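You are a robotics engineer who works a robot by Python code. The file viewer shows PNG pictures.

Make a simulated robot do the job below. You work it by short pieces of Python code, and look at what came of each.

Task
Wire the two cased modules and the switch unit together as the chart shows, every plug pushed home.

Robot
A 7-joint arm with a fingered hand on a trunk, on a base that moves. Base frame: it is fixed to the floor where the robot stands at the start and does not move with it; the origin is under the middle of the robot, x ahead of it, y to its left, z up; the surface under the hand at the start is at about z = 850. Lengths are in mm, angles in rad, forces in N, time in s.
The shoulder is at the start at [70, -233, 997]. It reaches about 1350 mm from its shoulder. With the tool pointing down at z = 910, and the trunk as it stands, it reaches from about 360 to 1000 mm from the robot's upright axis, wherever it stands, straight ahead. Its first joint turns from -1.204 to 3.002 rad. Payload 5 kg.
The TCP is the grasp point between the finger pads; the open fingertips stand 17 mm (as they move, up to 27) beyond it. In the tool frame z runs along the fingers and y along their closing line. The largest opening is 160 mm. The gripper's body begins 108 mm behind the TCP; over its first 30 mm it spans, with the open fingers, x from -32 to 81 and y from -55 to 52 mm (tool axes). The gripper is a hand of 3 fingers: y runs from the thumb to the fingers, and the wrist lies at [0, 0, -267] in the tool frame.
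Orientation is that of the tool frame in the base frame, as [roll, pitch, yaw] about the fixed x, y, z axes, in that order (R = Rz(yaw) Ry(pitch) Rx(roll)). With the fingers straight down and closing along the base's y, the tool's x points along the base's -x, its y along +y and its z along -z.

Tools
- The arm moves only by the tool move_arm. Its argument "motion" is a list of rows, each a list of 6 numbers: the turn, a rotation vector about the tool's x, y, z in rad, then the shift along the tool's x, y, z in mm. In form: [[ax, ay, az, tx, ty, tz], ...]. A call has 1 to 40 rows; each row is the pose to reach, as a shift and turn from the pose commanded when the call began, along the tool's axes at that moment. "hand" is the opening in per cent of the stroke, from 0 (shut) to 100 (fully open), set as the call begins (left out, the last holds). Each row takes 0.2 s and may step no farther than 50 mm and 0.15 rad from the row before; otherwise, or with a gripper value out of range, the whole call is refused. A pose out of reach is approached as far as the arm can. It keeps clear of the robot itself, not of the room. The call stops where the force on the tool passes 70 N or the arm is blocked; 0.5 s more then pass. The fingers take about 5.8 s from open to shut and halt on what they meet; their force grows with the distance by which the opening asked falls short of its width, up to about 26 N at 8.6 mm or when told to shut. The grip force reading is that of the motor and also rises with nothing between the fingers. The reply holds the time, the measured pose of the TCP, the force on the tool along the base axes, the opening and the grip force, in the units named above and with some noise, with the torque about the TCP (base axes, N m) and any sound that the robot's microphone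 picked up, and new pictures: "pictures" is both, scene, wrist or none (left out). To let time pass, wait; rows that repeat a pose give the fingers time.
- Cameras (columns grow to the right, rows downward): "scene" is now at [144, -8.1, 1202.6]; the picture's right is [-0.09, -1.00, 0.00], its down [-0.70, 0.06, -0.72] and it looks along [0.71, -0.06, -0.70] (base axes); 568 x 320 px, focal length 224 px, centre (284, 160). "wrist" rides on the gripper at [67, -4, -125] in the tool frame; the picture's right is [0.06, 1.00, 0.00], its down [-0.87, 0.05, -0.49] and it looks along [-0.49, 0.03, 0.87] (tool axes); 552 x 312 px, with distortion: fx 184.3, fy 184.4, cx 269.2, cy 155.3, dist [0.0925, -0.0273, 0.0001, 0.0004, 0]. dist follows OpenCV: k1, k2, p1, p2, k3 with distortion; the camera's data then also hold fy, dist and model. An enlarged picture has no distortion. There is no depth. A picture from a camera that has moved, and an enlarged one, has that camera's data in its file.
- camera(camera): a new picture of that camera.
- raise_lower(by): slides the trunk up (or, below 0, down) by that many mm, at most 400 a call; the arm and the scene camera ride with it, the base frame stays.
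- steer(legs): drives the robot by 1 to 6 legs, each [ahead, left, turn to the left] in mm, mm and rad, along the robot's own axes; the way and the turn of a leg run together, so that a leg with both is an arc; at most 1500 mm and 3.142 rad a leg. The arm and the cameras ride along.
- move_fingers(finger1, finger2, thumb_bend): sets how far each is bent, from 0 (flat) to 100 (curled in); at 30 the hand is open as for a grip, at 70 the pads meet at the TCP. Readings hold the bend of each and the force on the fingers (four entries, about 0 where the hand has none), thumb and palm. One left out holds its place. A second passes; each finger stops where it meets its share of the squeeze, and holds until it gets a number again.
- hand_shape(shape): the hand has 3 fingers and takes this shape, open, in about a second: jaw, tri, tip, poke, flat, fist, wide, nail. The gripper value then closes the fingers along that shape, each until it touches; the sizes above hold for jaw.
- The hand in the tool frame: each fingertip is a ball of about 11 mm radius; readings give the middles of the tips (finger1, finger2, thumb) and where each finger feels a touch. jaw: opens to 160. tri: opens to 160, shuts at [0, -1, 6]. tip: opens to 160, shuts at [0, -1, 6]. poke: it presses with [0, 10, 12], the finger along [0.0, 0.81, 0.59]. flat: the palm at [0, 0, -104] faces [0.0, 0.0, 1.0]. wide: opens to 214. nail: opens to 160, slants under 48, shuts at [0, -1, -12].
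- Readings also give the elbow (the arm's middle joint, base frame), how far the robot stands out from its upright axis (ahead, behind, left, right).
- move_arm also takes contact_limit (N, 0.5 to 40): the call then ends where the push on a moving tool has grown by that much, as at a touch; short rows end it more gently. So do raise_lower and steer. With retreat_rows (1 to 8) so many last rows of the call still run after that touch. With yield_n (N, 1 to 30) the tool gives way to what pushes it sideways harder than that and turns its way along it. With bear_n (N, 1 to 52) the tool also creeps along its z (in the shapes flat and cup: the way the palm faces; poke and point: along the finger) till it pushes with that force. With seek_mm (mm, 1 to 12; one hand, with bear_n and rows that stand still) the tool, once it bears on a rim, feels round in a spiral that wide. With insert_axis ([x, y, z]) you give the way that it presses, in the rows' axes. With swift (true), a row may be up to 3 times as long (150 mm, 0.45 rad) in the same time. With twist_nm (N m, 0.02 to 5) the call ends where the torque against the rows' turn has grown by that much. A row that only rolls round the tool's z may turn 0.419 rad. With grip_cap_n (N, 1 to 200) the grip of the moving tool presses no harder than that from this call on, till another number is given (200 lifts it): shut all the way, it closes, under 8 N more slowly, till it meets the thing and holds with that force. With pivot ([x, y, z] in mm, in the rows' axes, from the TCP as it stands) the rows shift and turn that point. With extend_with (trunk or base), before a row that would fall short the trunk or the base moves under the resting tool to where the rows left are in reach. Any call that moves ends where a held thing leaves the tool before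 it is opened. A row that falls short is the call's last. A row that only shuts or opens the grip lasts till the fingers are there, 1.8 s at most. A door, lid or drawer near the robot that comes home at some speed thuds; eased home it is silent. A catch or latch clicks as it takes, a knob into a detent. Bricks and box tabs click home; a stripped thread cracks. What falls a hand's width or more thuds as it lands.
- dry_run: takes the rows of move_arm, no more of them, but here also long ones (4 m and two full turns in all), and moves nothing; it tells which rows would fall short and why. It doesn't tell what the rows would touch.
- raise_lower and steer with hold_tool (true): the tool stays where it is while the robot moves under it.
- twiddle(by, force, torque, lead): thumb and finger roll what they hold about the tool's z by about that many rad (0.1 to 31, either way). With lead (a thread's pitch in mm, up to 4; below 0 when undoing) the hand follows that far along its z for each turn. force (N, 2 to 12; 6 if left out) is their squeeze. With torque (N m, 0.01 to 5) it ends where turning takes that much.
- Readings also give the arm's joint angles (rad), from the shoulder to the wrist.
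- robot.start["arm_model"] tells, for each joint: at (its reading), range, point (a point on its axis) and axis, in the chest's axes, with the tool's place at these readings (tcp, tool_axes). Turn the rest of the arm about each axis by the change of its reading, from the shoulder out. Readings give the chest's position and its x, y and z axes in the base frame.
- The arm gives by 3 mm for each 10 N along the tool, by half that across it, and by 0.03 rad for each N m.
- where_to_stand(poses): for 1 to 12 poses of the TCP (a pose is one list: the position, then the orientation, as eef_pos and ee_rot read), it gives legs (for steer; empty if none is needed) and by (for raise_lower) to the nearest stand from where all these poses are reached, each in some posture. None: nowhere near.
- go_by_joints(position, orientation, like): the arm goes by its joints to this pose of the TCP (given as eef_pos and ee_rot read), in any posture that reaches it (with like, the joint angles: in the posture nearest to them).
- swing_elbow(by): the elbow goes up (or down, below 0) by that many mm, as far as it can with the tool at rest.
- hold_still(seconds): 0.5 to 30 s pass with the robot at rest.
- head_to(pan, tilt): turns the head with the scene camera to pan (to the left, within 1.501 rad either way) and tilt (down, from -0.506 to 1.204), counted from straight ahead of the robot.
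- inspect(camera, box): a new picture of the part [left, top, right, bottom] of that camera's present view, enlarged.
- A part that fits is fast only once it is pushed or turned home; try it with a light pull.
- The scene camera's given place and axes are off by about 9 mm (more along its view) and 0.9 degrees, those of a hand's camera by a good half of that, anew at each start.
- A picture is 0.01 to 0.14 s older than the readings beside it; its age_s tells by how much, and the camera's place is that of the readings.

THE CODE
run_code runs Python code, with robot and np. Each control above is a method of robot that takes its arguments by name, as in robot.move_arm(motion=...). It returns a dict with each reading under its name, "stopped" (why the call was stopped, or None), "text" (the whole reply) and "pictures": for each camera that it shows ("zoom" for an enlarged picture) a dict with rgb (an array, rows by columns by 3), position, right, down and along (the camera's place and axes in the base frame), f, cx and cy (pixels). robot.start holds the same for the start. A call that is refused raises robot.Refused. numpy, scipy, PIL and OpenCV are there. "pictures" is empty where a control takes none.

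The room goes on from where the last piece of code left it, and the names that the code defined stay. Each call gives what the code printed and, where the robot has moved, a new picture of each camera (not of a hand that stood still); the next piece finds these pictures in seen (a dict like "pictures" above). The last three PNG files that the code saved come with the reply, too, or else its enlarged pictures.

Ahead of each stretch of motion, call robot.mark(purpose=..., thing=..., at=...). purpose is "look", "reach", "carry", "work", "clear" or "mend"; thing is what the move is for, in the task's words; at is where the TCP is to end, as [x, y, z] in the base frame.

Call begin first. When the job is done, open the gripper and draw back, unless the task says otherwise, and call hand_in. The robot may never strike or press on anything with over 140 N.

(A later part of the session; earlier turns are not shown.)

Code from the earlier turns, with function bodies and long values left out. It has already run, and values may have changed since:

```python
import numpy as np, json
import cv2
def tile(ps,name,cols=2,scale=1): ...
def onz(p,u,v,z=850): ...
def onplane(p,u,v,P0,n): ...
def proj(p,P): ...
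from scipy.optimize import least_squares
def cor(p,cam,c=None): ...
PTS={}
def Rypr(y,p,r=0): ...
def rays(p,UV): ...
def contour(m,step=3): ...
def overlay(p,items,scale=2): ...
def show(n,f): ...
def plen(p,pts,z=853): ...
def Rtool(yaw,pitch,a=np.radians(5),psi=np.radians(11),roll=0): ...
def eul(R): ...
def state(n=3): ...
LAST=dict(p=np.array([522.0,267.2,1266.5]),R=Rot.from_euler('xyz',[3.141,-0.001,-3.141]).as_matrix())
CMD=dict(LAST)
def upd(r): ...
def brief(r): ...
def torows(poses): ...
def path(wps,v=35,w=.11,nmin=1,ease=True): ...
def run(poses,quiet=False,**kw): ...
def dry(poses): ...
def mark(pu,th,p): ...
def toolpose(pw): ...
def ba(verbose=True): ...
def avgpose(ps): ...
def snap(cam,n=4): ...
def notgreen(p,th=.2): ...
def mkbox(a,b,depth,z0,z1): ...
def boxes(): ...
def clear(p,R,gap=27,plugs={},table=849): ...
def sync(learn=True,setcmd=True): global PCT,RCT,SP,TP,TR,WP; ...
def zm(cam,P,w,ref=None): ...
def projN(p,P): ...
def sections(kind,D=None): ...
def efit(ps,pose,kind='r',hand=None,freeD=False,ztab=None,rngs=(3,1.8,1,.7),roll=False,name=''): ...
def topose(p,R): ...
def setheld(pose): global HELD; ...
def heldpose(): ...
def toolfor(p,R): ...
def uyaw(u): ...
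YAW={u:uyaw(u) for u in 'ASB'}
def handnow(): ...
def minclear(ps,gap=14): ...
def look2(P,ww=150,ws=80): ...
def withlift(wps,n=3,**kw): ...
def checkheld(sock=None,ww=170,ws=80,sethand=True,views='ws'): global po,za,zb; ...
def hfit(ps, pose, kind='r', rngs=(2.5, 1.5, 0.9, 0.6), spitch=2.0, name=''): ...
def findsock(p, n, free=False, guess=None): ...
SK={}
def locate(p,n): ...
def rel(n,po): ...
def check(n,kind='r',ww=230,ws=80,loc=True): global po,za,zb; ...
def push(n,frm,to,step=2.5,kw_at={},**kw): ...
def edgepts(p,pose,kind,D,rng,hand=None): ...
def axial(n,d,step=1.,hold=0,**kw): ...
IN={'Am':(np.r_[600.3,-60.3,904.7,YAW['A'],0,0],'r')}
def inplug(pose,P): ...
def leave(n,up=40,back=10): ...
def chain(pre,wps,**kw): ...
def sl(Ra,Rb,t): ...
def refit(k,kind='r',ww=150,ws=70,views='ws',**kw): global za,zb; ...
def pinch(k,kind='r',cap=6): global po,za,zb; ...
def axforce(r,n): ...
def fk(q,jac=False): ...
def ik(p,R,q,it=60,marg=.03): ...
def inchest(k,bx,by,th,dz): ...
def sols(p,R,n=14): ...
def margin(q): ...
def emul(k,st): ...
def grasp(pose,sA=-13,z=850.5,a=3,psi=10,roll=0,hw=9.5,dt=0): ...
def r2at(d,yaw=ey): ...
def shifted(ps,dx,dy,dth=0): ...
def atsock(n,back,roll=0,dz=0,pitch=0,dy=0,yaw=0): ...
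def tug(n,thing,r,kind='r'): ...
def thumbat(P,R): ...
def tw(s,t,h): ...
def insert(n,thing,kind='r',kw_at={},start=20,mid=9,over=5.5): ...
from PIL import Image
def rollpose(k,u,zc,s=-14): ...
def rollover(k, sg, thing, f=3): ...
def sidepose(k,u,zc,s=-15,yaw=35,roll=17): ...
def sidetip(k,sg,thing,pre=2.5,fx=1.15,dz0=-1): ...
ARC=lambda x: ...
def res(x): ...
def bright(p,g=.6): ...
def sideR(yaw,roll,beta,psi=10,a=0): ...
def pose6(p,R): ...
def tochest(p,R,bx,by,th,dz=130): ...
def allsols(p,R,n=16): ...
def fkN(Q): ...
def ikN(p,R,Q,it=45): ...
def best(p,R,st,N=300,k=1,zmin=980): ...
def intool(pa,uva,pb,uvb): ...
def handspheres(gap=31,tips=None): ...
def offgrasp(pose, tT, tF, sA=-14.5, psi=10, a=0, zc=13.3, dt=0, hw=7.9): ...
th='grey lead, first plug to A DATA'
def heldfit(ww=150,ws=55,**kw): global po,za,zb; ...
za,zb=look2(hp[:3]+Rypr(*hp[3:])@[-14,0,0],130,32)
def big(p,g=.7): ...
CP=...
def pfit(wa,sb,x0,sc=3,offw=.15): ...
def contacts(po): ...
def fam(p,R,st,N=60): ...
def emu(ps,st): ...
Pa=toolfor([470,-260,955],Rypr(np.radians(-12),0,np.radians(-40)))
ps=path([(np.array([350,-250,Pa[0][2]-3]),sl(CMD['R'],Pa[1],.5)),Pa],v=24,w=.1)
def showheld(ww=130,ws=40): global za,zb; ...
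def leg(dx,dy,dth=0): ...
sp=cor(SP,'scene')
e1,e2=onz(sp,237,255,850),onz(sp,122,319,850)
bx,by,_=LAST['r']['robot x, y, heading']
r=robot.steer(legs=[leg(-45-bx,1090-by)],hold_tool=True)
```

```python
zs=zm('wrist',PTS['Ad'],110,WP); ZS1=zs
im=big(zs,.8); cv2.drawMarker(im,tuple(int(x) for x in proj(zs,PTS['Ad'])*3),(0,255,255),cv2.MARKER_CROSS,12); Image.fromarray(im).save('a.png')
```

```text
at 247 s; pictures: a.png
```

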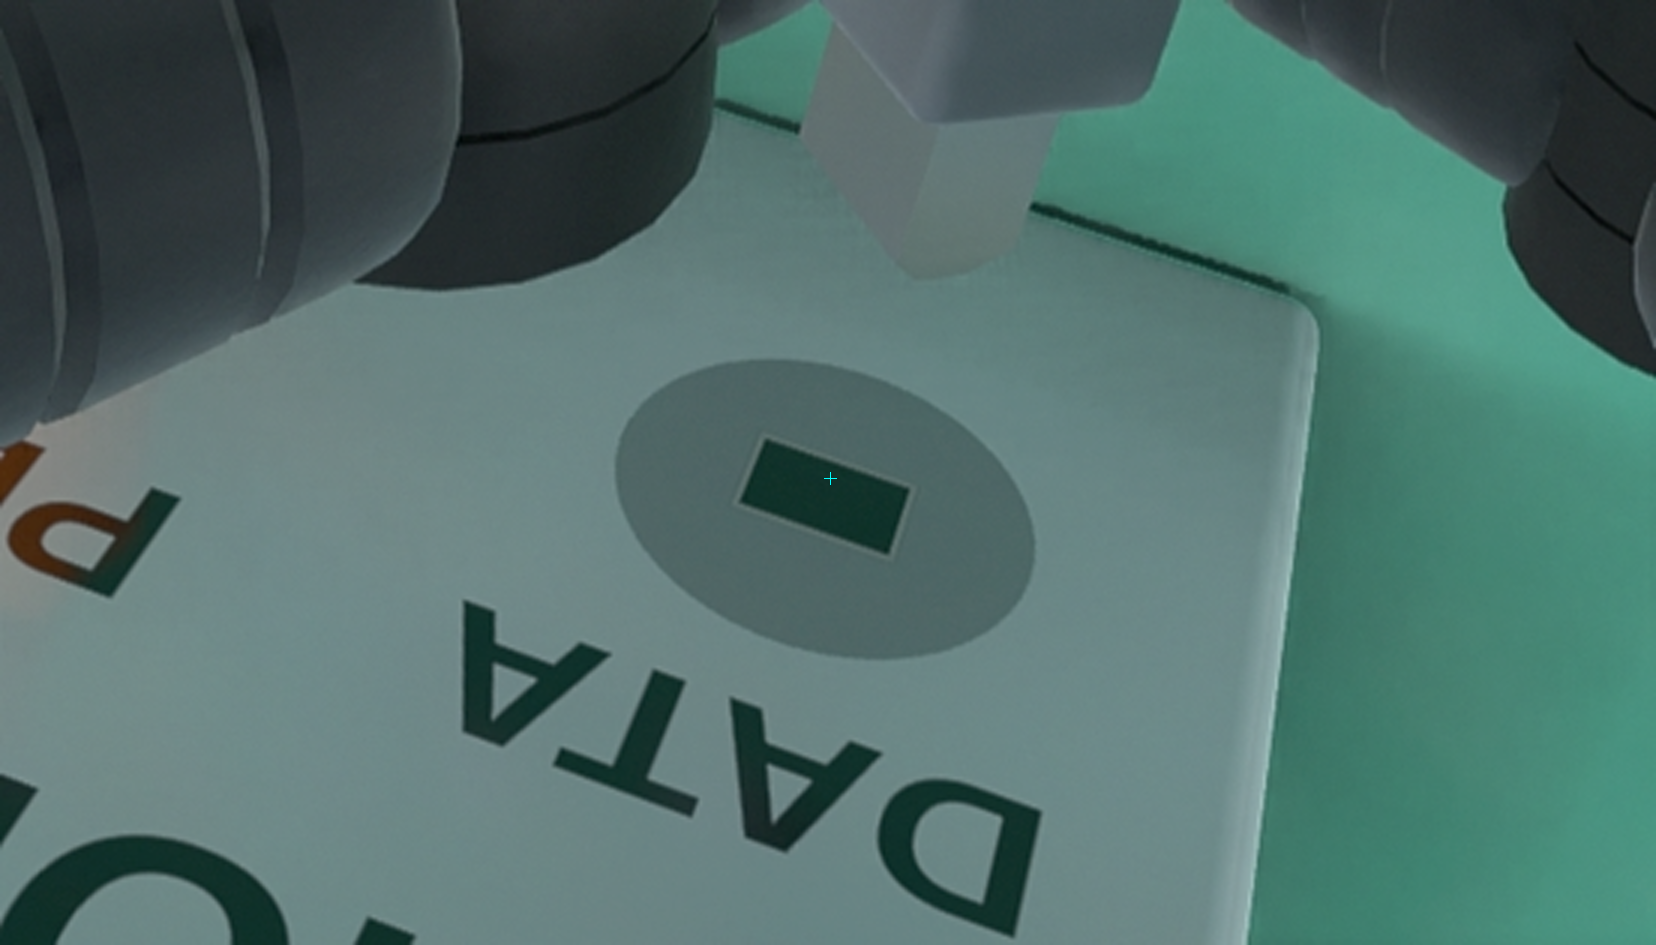

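```python
locate(zs,'Ad')
RS=Rypr(YAW['A'],0); 
for uv in[(765,438),(910,488),(890,555),(739,501)]: print(RS.T@(onplane(zs,uv[0]/3,uv[1]/3,SK['Ad'],RS[:,0])-SK['Ad']))
e=atsock('Ad',28,roll=-90)
ps=path([atsock('Ad',52,roll=-72,dz=18),e],v=14,w=.085); dry(ps); print([clear(p,R,plugs=IN,table=850) for p,R in ps[-4::3]])
mark('carry',th,e[0])
r=run(ps); print(r['elbow']); sync()
hp=heldpose(); za=zm('wrist',hp[:3]+Rypr(*hp[3:])@[0,0,0],150,WP); locate(za,'Ad'); rel('Ad',hp)
im=overlay(bright(za,.8),[(hp,'g')],3); cv2.drawMarker(im,tuple(int(x) for x in proj(za,SK['Ad'])*3),(0,255,255),cv2.MARKER_CROSS,12); Image.fromarray(im).save('a.png')
```

```text
Ad ring off [0.26 2.76] radius 17.94 inliers 120
Ad at [623.42  77.12 905.45] [0.55 0.15 2.13]
[-0.   -6.68 -5.  ]
[ 0.    6.37 -5.03]
[0.   6.51 3.94]
[ 0.   -6.68  3.83]
13 rows; every row is in reach
fingertips at the last pose, as now bent (base frame): [[550.0, 97.0, 895.0], [579.0, 93.0, 890.0], [571.0, 93.0, 924.0]]
[{'A': (34.6, 2), 'Ap': [67.7, 59.8, 61.1], 'table': [34.2, 28.9, 68.9]}, {'A': (25.4, 2), 'Ap': [64.4, 57.8, 58.3], 'table': [25.2, 19.8, 62.6]}]
t 250.9 stop: None pos [569.9, 87.2, 926.7] F [0.4, -0.2, 0.2] T [-0.01, 0.0, 0.0] gap 20.5 grip 4.8
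  ff [1.4, 2.9, 0.0, 0.0, 4.3, 0.0] tips [[14.7, 35.1, 8.2], [-15.2, 34.9, 7.7], [0.0, 5.1, -3.9]] bend [58.0, 57.0, 79.0] q [1.728, 0.065, -2.428, 0.831, -1.419, -0.445, 0.171]
  > touch: [[13.0, 26.2, 8.1], [-13.7, 27.2, 3.2], [-2.2, 14.2, -0.3]]
  > joints allow a turn about the tool's z of: [2.793, -3.142]
  meas-cmd [-2.86  1.7  -0.21] [-0.09 -0.19 -0.09]
[271.1, 494.3, 1267.3]
tool [571.13  88.13 926.25] -cmd [-1.63  2.63 -0.66] [-0.13 -0.18 -0.05]
Ad ring off [ 0.01 -2.33] radius 18.25 inliers 110
Ad at [622.19  78.84 904.31] [-0.68  1.87  0.99]
front vs socket [-28.46   0.78   0.56] pin [-15.46   0.76   0.61] yaw,pitch,roll [ -0.05   0.2  -90.1 ]
at 251 s; pictures: scene, wrist, a.png
```

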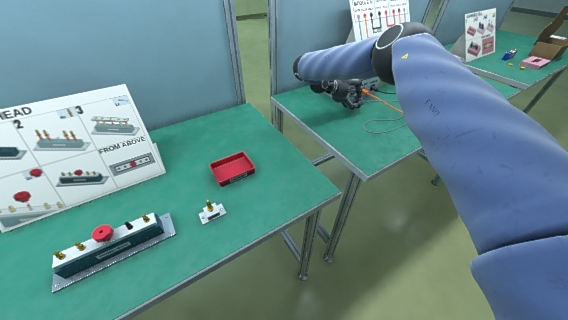

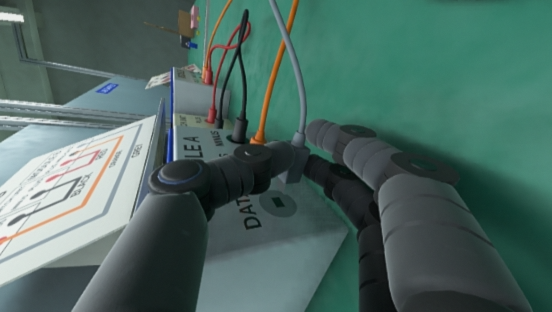

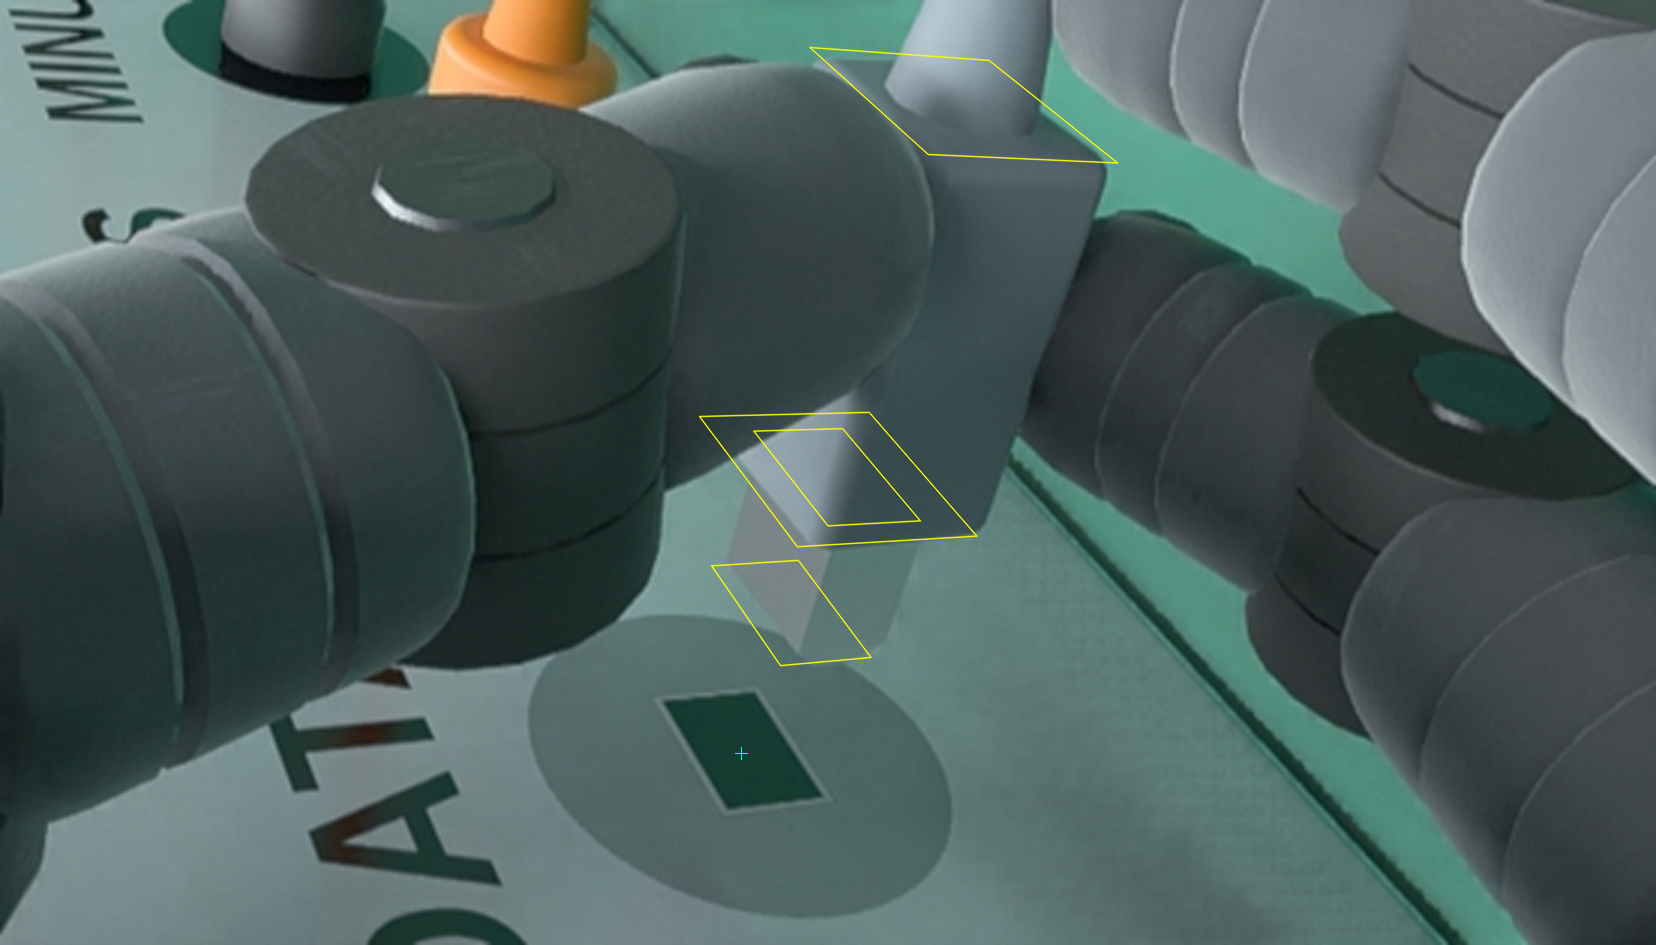

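```python
def pfit2(wa,x0,sc=3):
    d0=np.linalg.norm(x0[:3]+Rypr(*x0[3:])@[-20,0,0]-za['position'])
    def res(x):
        R_=Rypr(*x[3:6]); o=[np.array(proj(za,x[:3]+R_@np.array(CP[k])))*sc+(sc-1)/2-uv for k,uv in wa.items()]
        return np.concatenate(o+[[(np.linalg.norm(x[:3]+R_@[-20,0,0]-za['position'])-d0)*10],np.degrees(x[3:]-x0[3:])*1.5])
    s=least_squares(res,x0,x_scale=[1,1,1,.03,.03,.03]); print('before',res(x0).round(0)); print(s.x[:3]-x0[:3],np.degrees(s.x[3:6]-x0[3:]),'res',s.fun.round(0)); return s.x
po=pfit2(dict(btr=(800,655),btl=(886,642),bbr=(724,562),rtl=(1107,172),ftl=(982,529),ftr=(812,541),rbr=(818,61)),hp); setheld(po)
def slot(n,cs,sc=3):
    RS=Rypr(YAW[n[0]],0); C=np.array([RS.T@(onplane(za,(u-1)/sc,(v-1)/sc,SK[n],RS[:,0])-SK[n]) for u,v in cs]); print(C[:,1:].round(2).tolist()); SK[n]=SK[n]+RS@C.mean(0)
slot('Ad',[(662,700),(755,691),(824,798),(728,810)]); rel('Ad',po)
mark('work',th,atsock('Ad',0,roll=-90)[0])
r=push('Ad',24,14.5,3.2,dict(roll=-90),contact_limit=3); sync()
def view(n,ww=90,ov=False):
    global za,hp
    hp=heldpose(); za=zm('wrist',SK[n]-Rypr(YAW[n[0]],0)[:,0]*6,ww,WP); rel(n,hp)
    im=big(za,.8)
    for k in CP:
        cv2.circle(im,tuple(int(x) for x in np.array(proj(za,hp[:3]+Rypr(*hp[3:])@np.array(CP[k])))*3+1),2,(255,255,0),-1)
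    cv2.drawMarker(im,tuple(int(x) for x in proj(za,SK[n])*3+1),(0,255,255),cv2.MARKER_CROSS,12); Image.fromarray(im).save('a.png')
view('Ad')
```

```text
before [-12. -10.  -7.  -4.  -6. -16.  -1.  -6. -11.  -2.  -9.  -4.  -0.  -3.   0.   0.   0.   0.]
[ 0.33  0.6  -0.31] [ 1.15 -0.17 -0.98] res [-2. -1.  2.  3.  1. -5.  2. -5. -3.  3.  0.  3.  0.  3.  1.  2. -0. -1.]
in hand [-27.32  15.46   6.63] [-0.98 -0.17 -0.09]
[[-7.36, 4.21], [-7.35, -4.88], [5.89, -4.7], [5.87, 4.28]]
front vs socket [-28.23   2.16   0.53] pin [-15.23   2.4    0.54] yaw,pitch,roll [  1.1    0.03 -91.08]
t 252.0 stop: None pos [582.8, 83.5, 926.2] F [0.7, -0.5, -0.3] T [-0.06, 0.02, -0.01] gap 20.5 grip 4.3
  ff [1.4, 2.9, 0.0, 0.1, 4.4, 0.0] tips [[14.7, 35.1, 8.2], [-15.2, 34.9, 7.7], [0.0, 5.1, -3.9]] bend [58.0, 57.0, 79.0] q [1.689, 0.051, -2.36, 0.719, -1.426, -0.466, 0.093]
  > touch: [[13.4, 26.5, 7.3], [-13.9, 27.9, 4.1], [-2.3, 13.2, -0.3]]
  > joints allow a turn about the tool's z of: [2.967, -3.142]
  meas-cmd [-1.58 -0.42  0.47] [ 0.07 -0.12  0.04]
tool [583.58  84.75 926.35] -cmd [-0.81  0.83  0.62] [ 0.05 -0.04 -0.03]
front vs socket [-15.41   0.7    0.63] pin [-2.41  0.7   0.63] yaw,pitch,roll [ -0.03   0.03 -89.94]
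at 252 s; pictures: scene, wrist, a.png
```

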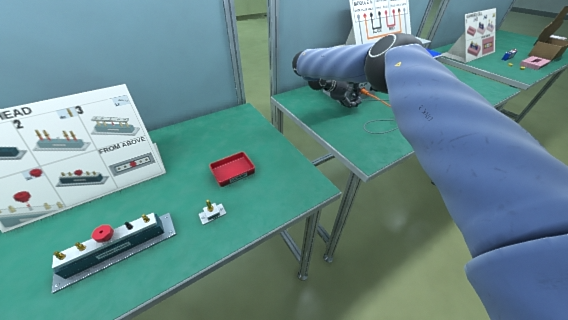

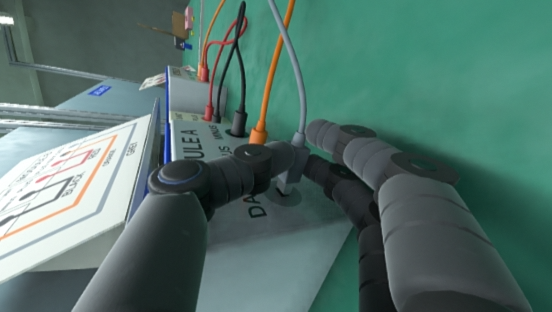

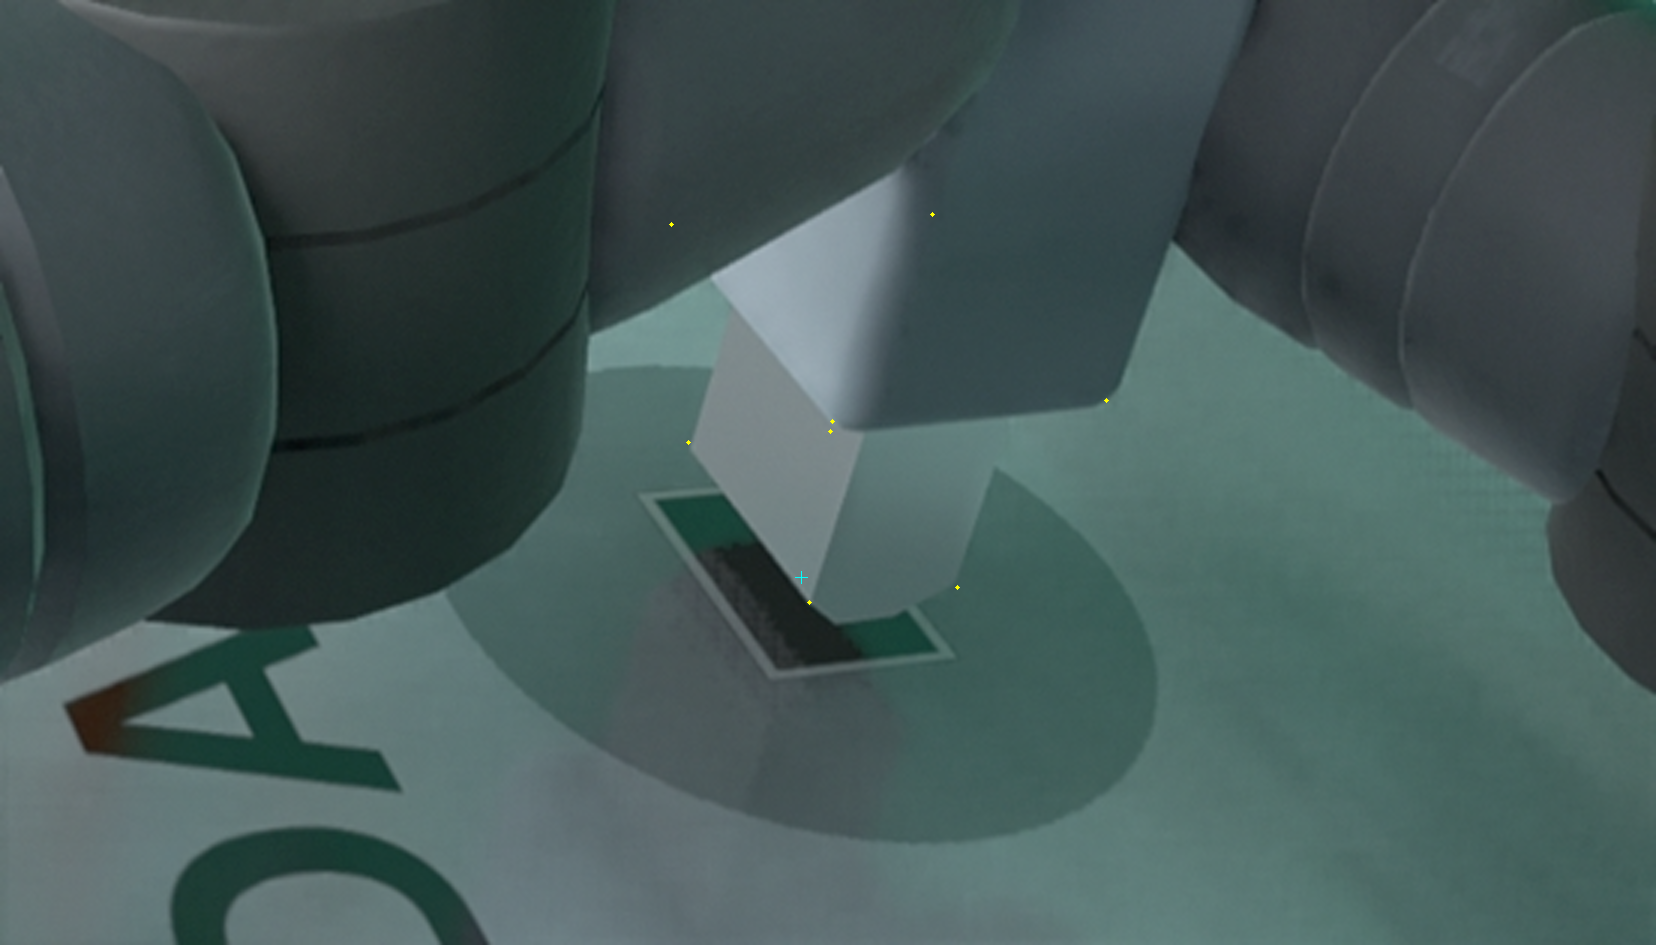

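```python
slot('Ad',[(655,499),(938,651)]); 
KW=dict(roll=-90,dy=-.2)
r=run([atsock('Ad',b,**KW) for b in(15,14,13,12,11,10,9,8)],contact_limit=4.5); sync(setcmd=False); view('Ad',110)
```

```text
[[-6.9, 4.65], [6.19, -4.24]]
t 253.7 stop: stopped in row 6: the force on the tool changed by as much as was asked; the commanded pose now lies on the row's line, as far along as the tool got pos [585.0, 80.3, 927.4] F [-2.6, 2.1, 0.6] T [-0.02, 0.06, 0.01] gap 20.5 grip 4.4
  ff [1.8, 2.7, 0.1, 0.1, 4.2, 0.0] tips [[14.7, 35.1, 8.2], [-15.0, 35.7, 7.6], [0.0, 5.1, -3.9]] bend [57.0, 57.0, 78.0] q [1.681, 0.047, -2.347, 0.693, -1.421, -0.476, 0.07]
  > touch: [[14.0, 25.7, 7.3], [-14.2, 28.3, 3.9], [-2.1, 13.9, 0.1]]
  > joints allow a turn about the tool's z of: [2.967, -3.142]
  > stopped in row 6: the force on the tool changed by as much as was asked; the commanded pose now lies on the row's line, as far along as the tool got
  meas-cmd [0. 0. 0.] [0. 0. 0.]
tool [586.86  81.1  928.  ] -cmd [1.86 0.8  0.6 ] [ 0.02  0.   -0.01]
front vs socket [-11.62  -2.02   2.05] pin [ 1.38 -2.01  2.05] yaw,pitch,roll [  0.04  -0.02 -89.95]
at 254 s; pictures: scene, wrist, a.png
```

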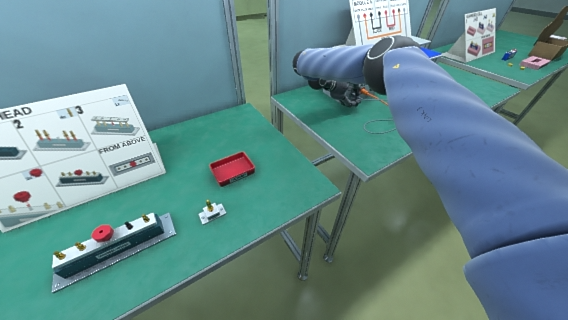

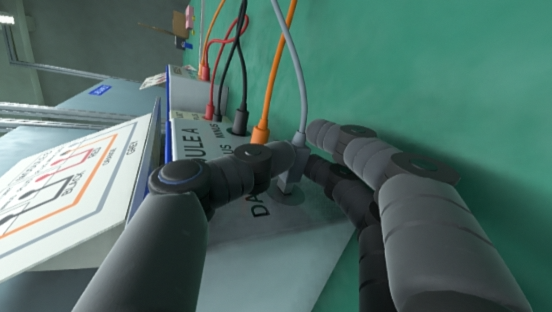

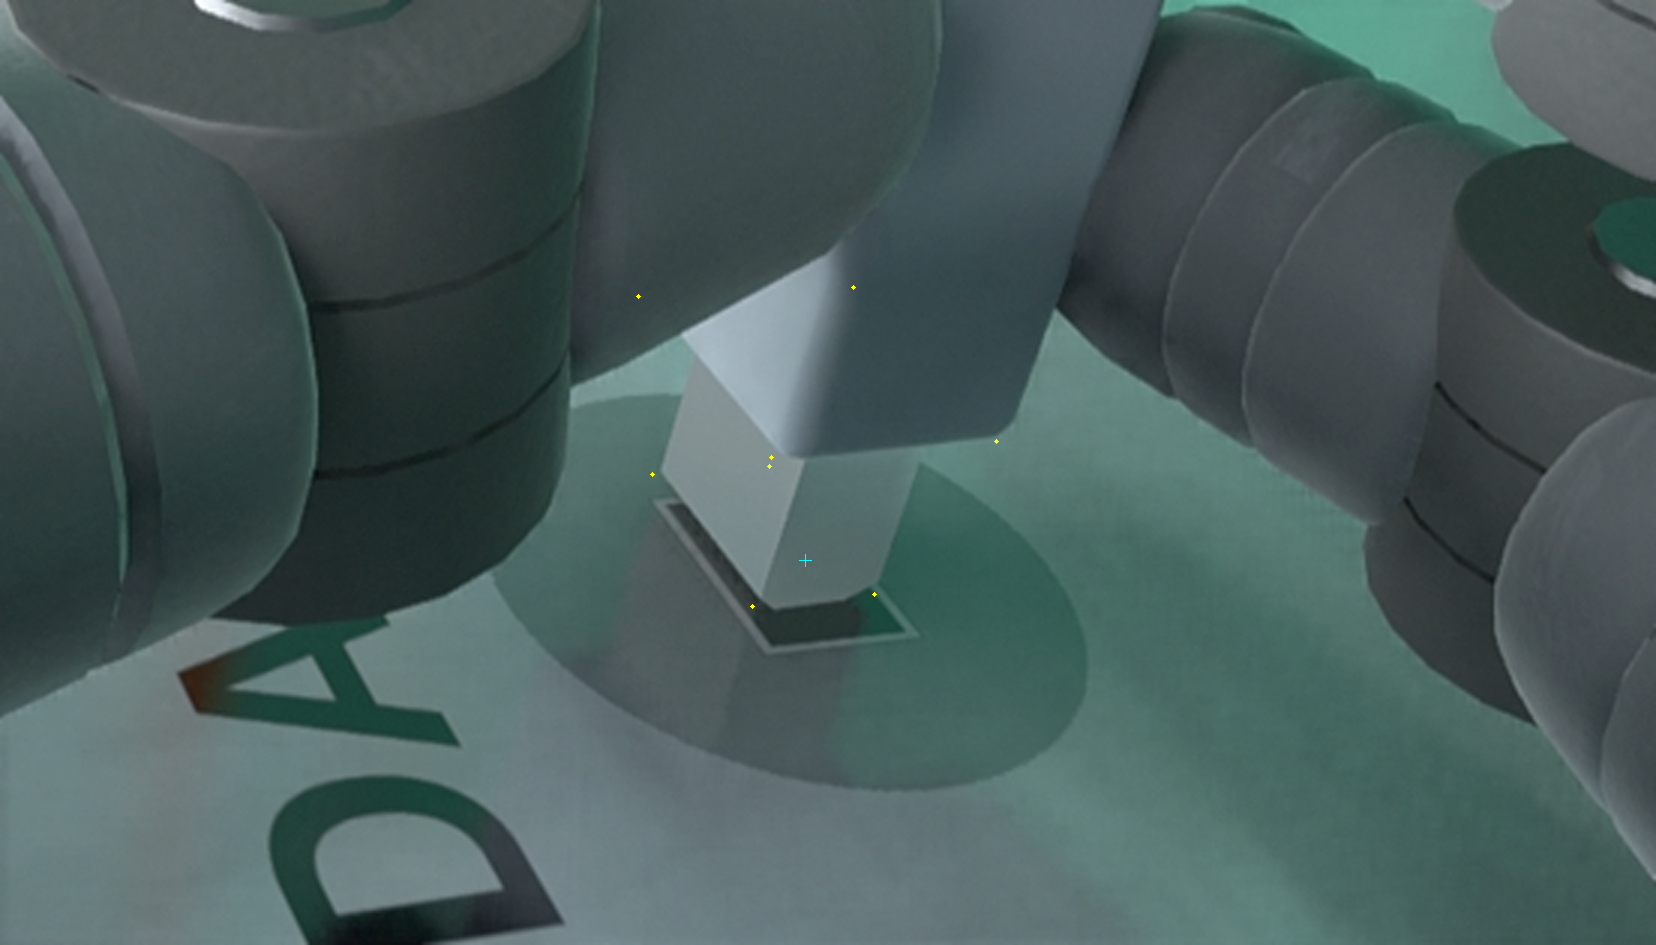

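```python
def nudge(n,ds,**kw):
    RS=Rypr(YAW[n[0]],0); p0=CMD['p'].copy(); return run([(p0+RS@np.array(d,float),CMD['R']) for d in ds],**kw)
r=nudge('Ad',[(-.7,.8,0),(-.7,1.7,0),(-.3,1.9,0),(.7,1.9,0),(1.7,1.9,0),(2.7,1.9,0),(3.7,1.9,0),(4.7,1.9,0)],contact_limit=5); sync(setcmd=False); view('Ad',110)
```

```text
t 255.7 stop: None pos [588.7, 84.9, 926.2] F [-2.0, 0.2, -0.2] T [0.0, 0.04, -0.01] gap 20.4 grip 3.8
  ff [1.9, 2.6, 0.0, 0.1, 4.1, 0.0] tips [[14.7, 35.1, 8.2], [-15.0, 35.7, 7.6], [0.0, 5.1, -3.9]] bend [57.0, 57.0, 78.0] q [1.677, 0.04, -2.346, 0.682, -1.422, -0.475, 0.066]
  > touch: [[14.2, 26.0, 7.7], [-14.5, 27.8, 3.9], [-2.7, 14.8, 0.3]]
  > joints allow a turn about the tool's z of: [2.967, -3.142]
  meas-cmd [-1.24  3.45 -1.2 ] [0. 0. 0.]
tool [589.96  84.3  927.34] -cmd [ 0.03  2.84 -0.06] [ 0.02  0.05 -0.03]
front vs socket [-9.07  1.61  1.37] pin [3.93 1.61 1.36] yaw,pitch,roll [  0.02  -0.06 -89.96]
at 256 s; pictures: scene, wrist, a.png
```

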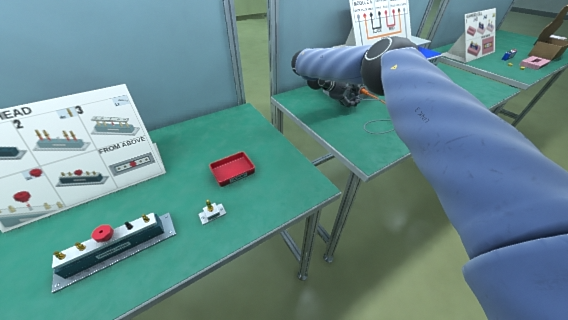

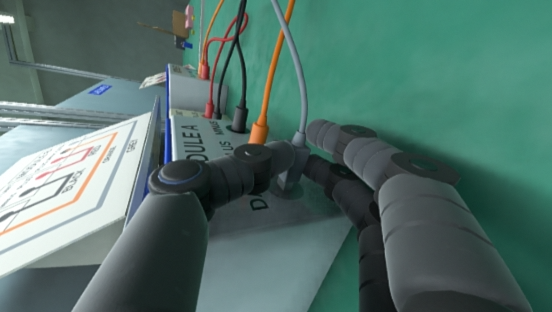

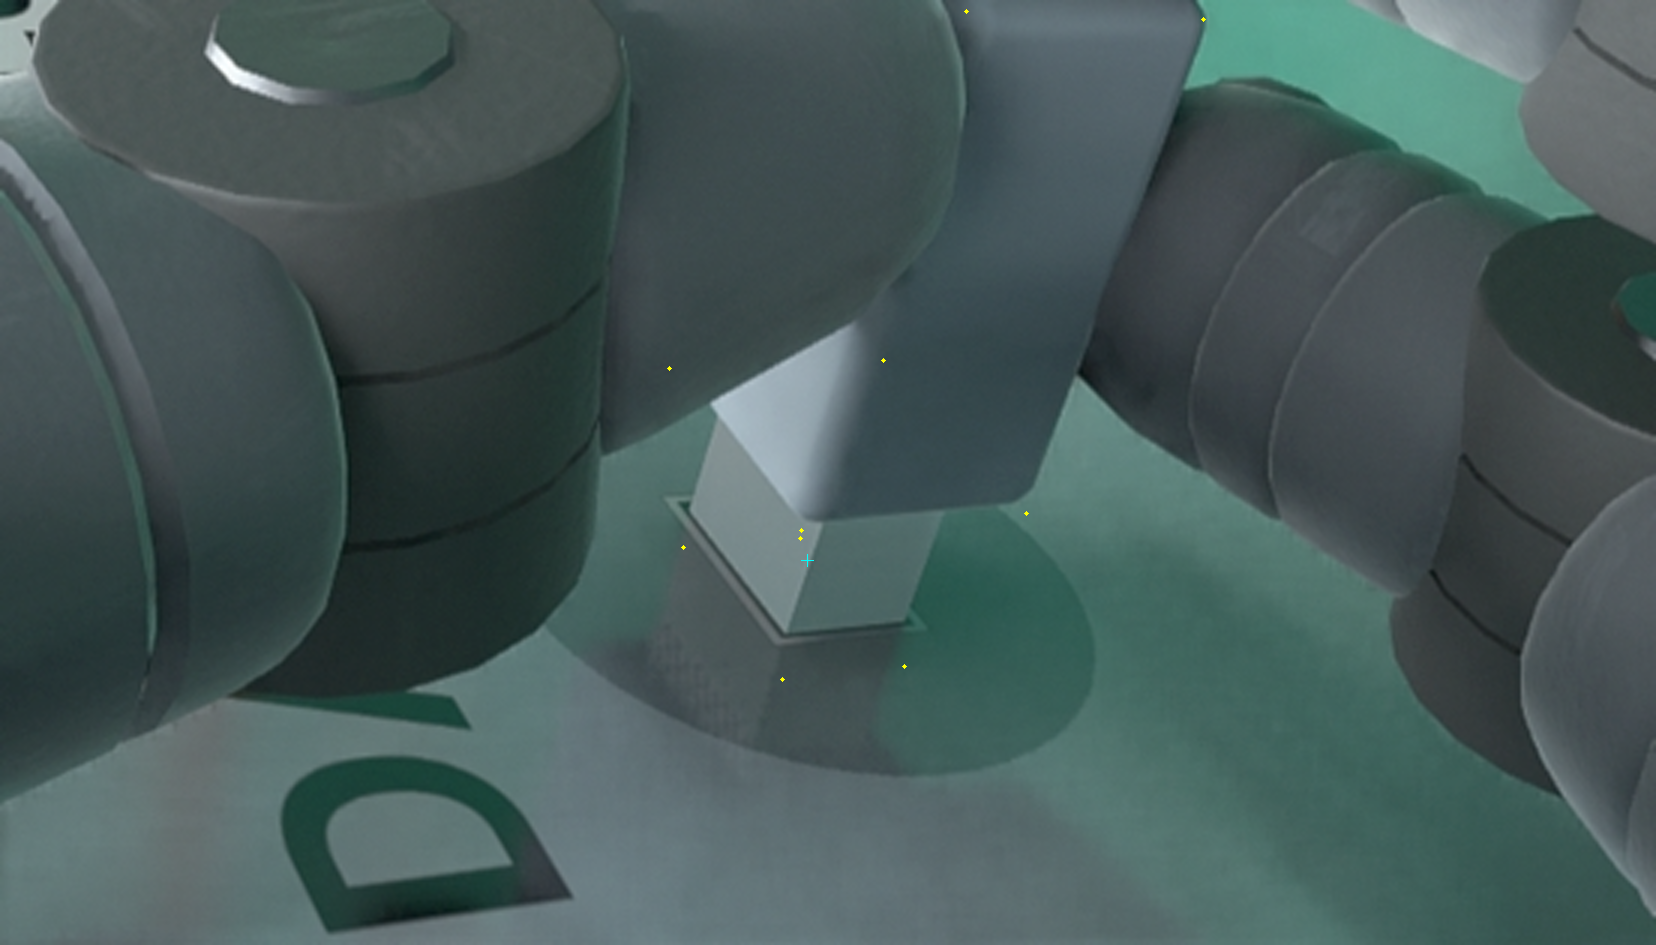

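```python
r=nudge('Ad',[(x,0,0) for x in(1.2,2.4,3.6,4.8)],contact_limit=6,grip_cap_n=22); sync(setcmd=False); view('Ad',130)
```

```text
t 256.8 stop: None pos [594.6, 82.7, 926.1] F [-3.2, 0.0, 0.1] T [-0.01, 0.01, 0.0] gap 21.2 grip 4.0
  ff [1.4, 2.1, 0.0, 0.0, 3.7, 0.0] tips [[14.7, 35.1, 8.2], [-14.6, 35.3, 7.5], [-0.3, 4.2, -4.5]] bend [58.0, 58.0, 78.0] q [1.655, 0.04, -2.286, 0.639, -1.424, -0.525, 0.024]
  > touch: [[14.6, 24.9, 9.7], [-13.9, 27.0, 3.6], [-1.9, 13.3, 0.9]]
  > joints allow a turn about the tool's z of: [6.283, -2.967]
  meas-cmd [-0.08  1.99 -1.3 ] [ 0.06 -0.01 -0.01]
tool [595.15  83.21 924.34] -cmd [ 0.47  2.5  -3.06] [ 0.12  0.08 -0.02]
front vs socket [-3.79  1.37 -1.64] pin [ 9.21  1.38 -1.66] yaw,pitch,roll [  0.03  -0.11 -89.87]
at 257 s; pictures: scene, wrist, a.png
```

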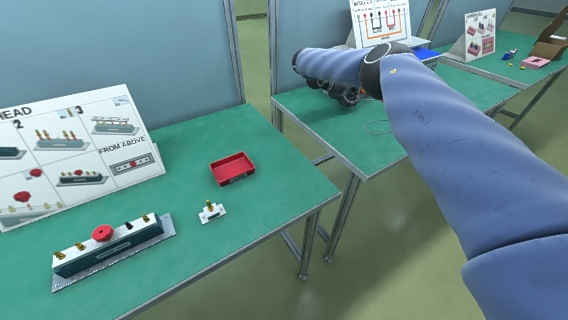

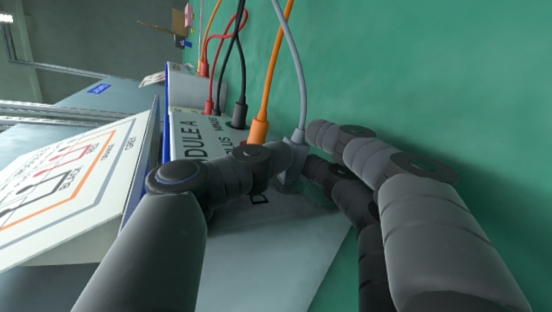

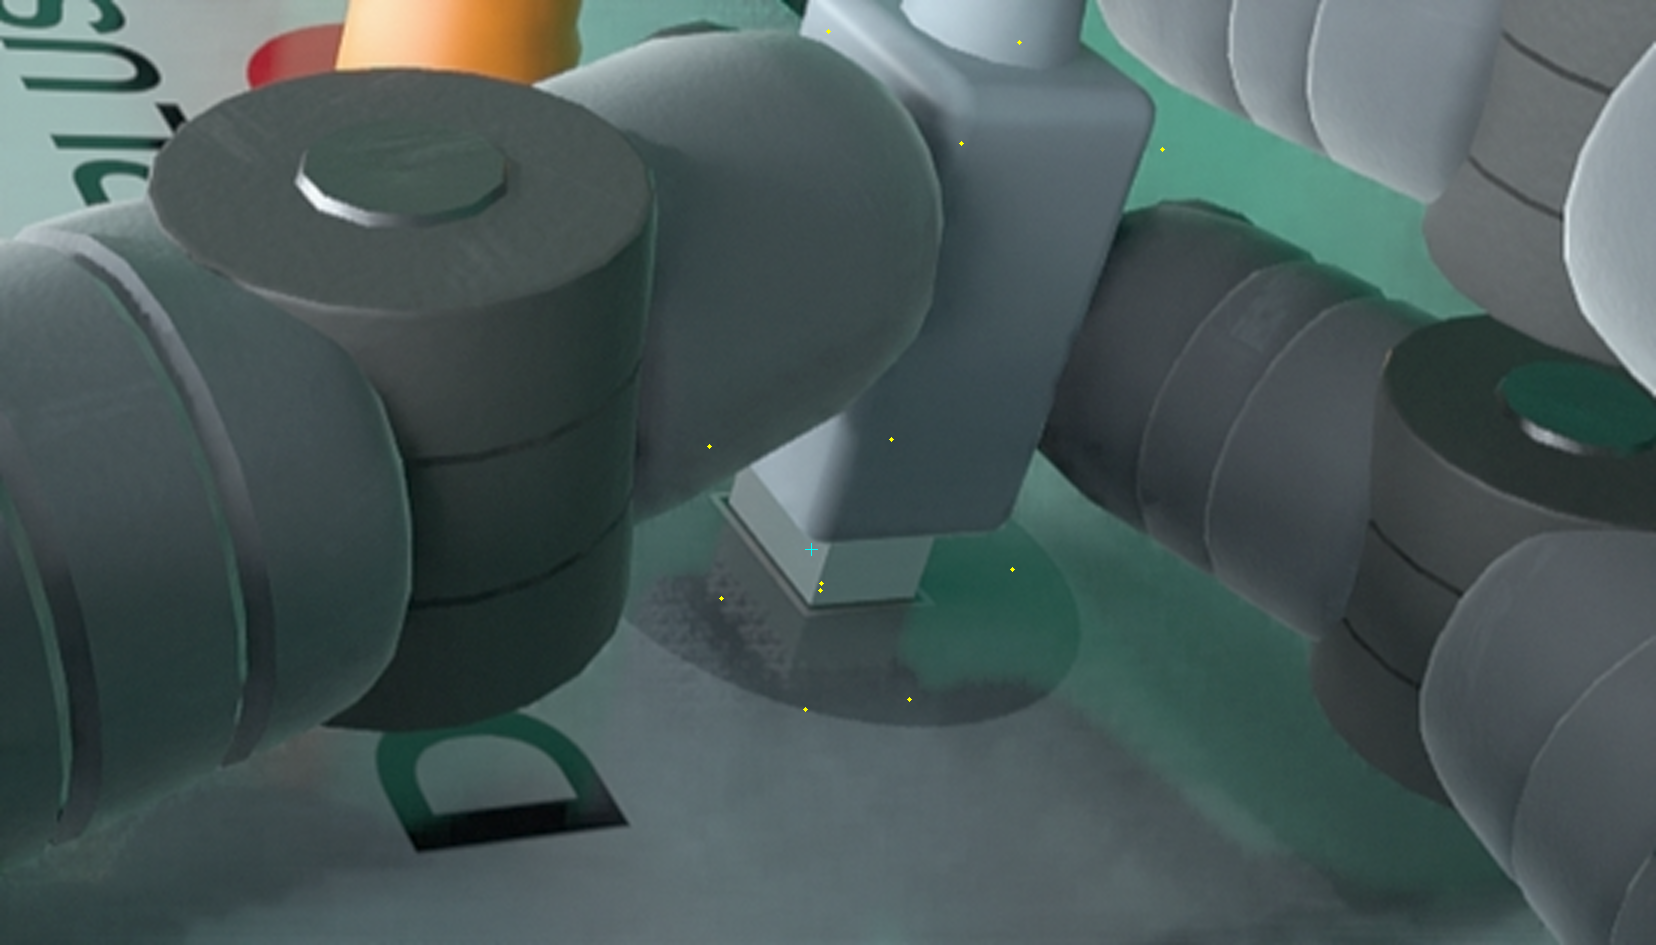

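```python
RS=Rypr(YAW['A'],0); c=CMD['p']+CMD['R']@np.array([-4,20,2.]); Rz=Rypr(np.radians(8),0)
tp=c+Rz@(CMD['p']-c)+RS@[-4.3,-5.3,0]; tR=Rz@CMD['R']
print(clear(tp+RS@[8,0,0],tR,plugs=IN,table=850))
mark('work',th+': grip it further back',tp)
r=robot.move_fingers(finger1=55,finger2=55,thumb_bend=76); upd(r); brief(r)
r=run(path([(tp,tR)],v=3,w=.05,nmin=3)); sync(); view('Ad',170)
PIN=np.r_[SK['Ad']-RS[:,0]*7.2,YAW['A'],0,-np.pi/2]; contacts(PIN)
```

```text
{'A': (2.6, 2), 'Ap': [48.3, 51.1, 49.3], 'table': [26.2, 20.9, 63.2]}
t 258.2 stop: None pos [595.1, 82.6, 926.4] F [0.4, 0.0, 0.0] T [-0.01, -0.04, -0.04] gap 27.4 grip 0.1
  ff [0.0, 0.0, 0.0, 0.0, 0.1, 0.0] tips [[15.2, 38.5, 8.3], [-15.5, 39.3, 7.9], [-0.3, 1.5, -3.4]] bend [55.0, 55.0, 75.0] q [1.655, 0.04, -2.288, 0.641, -1.424, -0.525, 0.026]
  > mean force: [-0.51, -0.23, 0.1]
  meas-cmd [ 0.42  1.89 -1.  ] [-0.02 -0.11  0.  ]
t 259.5 stop: None pos [591.3, 78.1, 925.9] F [-0.4, -0.1, 0.3] T [-0.03, 0.04, 0.04] gap 28.3 grip 0.1
  ff [0.0, 0.0, 0.0, 0.0, 0.1, 0.0] tips [[15.0, 40.9, 7.0], [-14.7, 39.9, 5.9], [-0.2, 0.2, -2.1]] bend [55.0, 55.0, 75.0] q [1.724, 0.141, -2.299, 0.887, -1.344, -0.592, 0.037]
  > joints allow a turn about the tool's z of: [6.283, -3.142]
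  meas-cmd [ 0.81  2.09 -1.5 ] [-0.39  0.12  0.1 ]
tool [591.59  77.17 927.38] -cmd [ 1.1   1.16 -0.02] [-0.23  0.08 -0.05]
front vs socket [-6.6 -2.   1.4] pin [ 6.27 -0.19  1.38] yaw,pitch,roll [  7.99  -0.09 -90.2 ]
[-46.32  13.48   1.94]
[-17.24  17.82   6.35]
[-22.71 -23.75  -3.25]
at 259 s; pictures: scene, wrist, a.png
```

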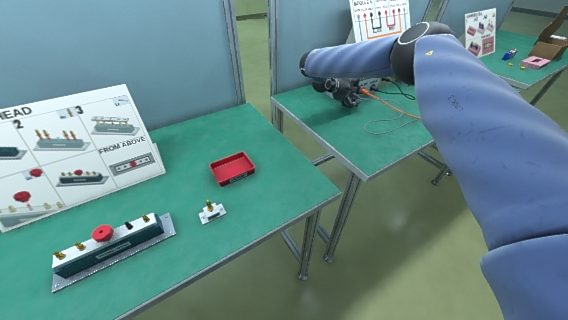

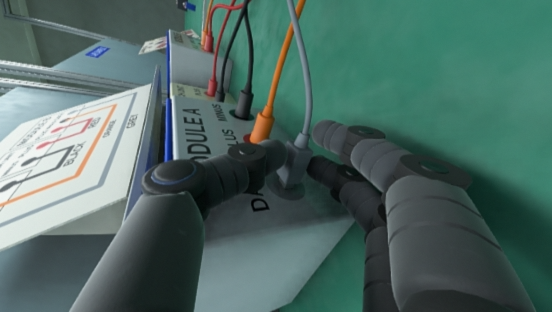

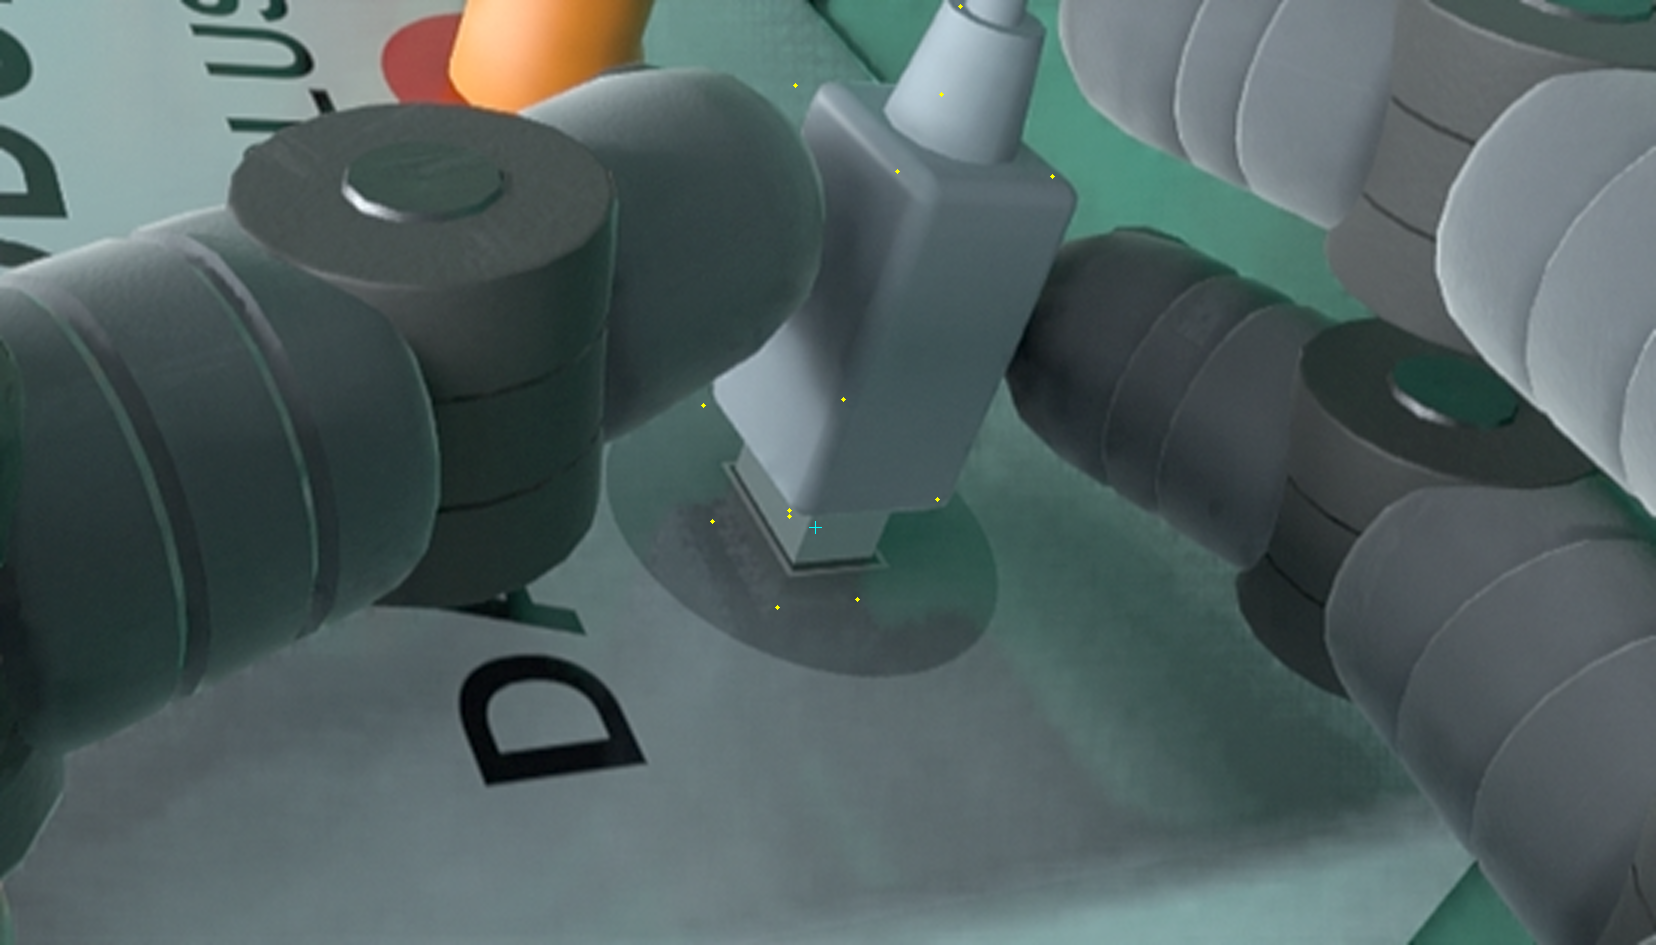

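```python
po=pfit2(dict(rtl=(1076,195),rtr=(928,192),rbr=(828,85),ftr=(803,513),ftl=(946,506),rel=(995,17)),PIN); rel('Ad',po); contacts(po); setheld(po)
r=robot.move_fingers(finger1=70,finger2=70,thumb_bend=90); upd(r); brief(r); sync(); view('Ad',170)
```

```text
before [35. 32. 27. 32. 26. 22. 11. 19. 15. 15. 39. 31.  0.  0.  0.  0.]
[-0.84 -0.86  1.35] [ 3.1  -0.36 -0.35] res [ 6. -1. -2. -1. -5.  1. -4.  2.  1. -3.  3.  1.  1.  5. -1. -1.]
front vs socket [-7.9  -0.98  1.35] pin [ 5.09 -0.27  1.27] yaw,pitch,roll [  3.1   -0.36 -90.35]
[-45.31  15.08   5.47]
[-16.    19.22   8.32]
[-22.25 -22.26  -1.22]
in hand [-26.2   16.19   5.66] [-0.98 -0.2  -0.01]
t 260.7 stop: None pos [591.5, 76.1, 926.4] F [-0.7, 0.6, -1.9] T [0.07, 0.03, -0.01] gap 27.1 grip 1.0
  ff [0.6, 1.9, 0.0, 0.0, 0.0, 0.0] tips [[14.5, 30.2, 10.7], [-15.4, 30.5, 11.7], [-0.7, 23.3, -26.9]] bend [59.0, 58.0, 95.0] q [1.724, 0.143, -2.297, 0.888, -1.344, -0.592, 0.037]
  > mean force: [0.1, 0.08, 0.83]
  > touch: [[13.8, 20.8, 8.4], [-14.0, 23.3, 8.2], -]
  meas-cmd [-0.09 -1.07 -0.98] [-0.05  0.04  0.13]
tool [592.65  77.92 926.39] -cmd [ 1.06  0.75 -0.99] [ 0.02  0.08 -0.07]
front vs socket [-6.99 -0.1   0.32] pin [5.99 0.59 0.22] yaw,pitch,roll [  3.02  -0.44 -90.33]
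at 261 s; pictures: scene, wrist, a.png
```

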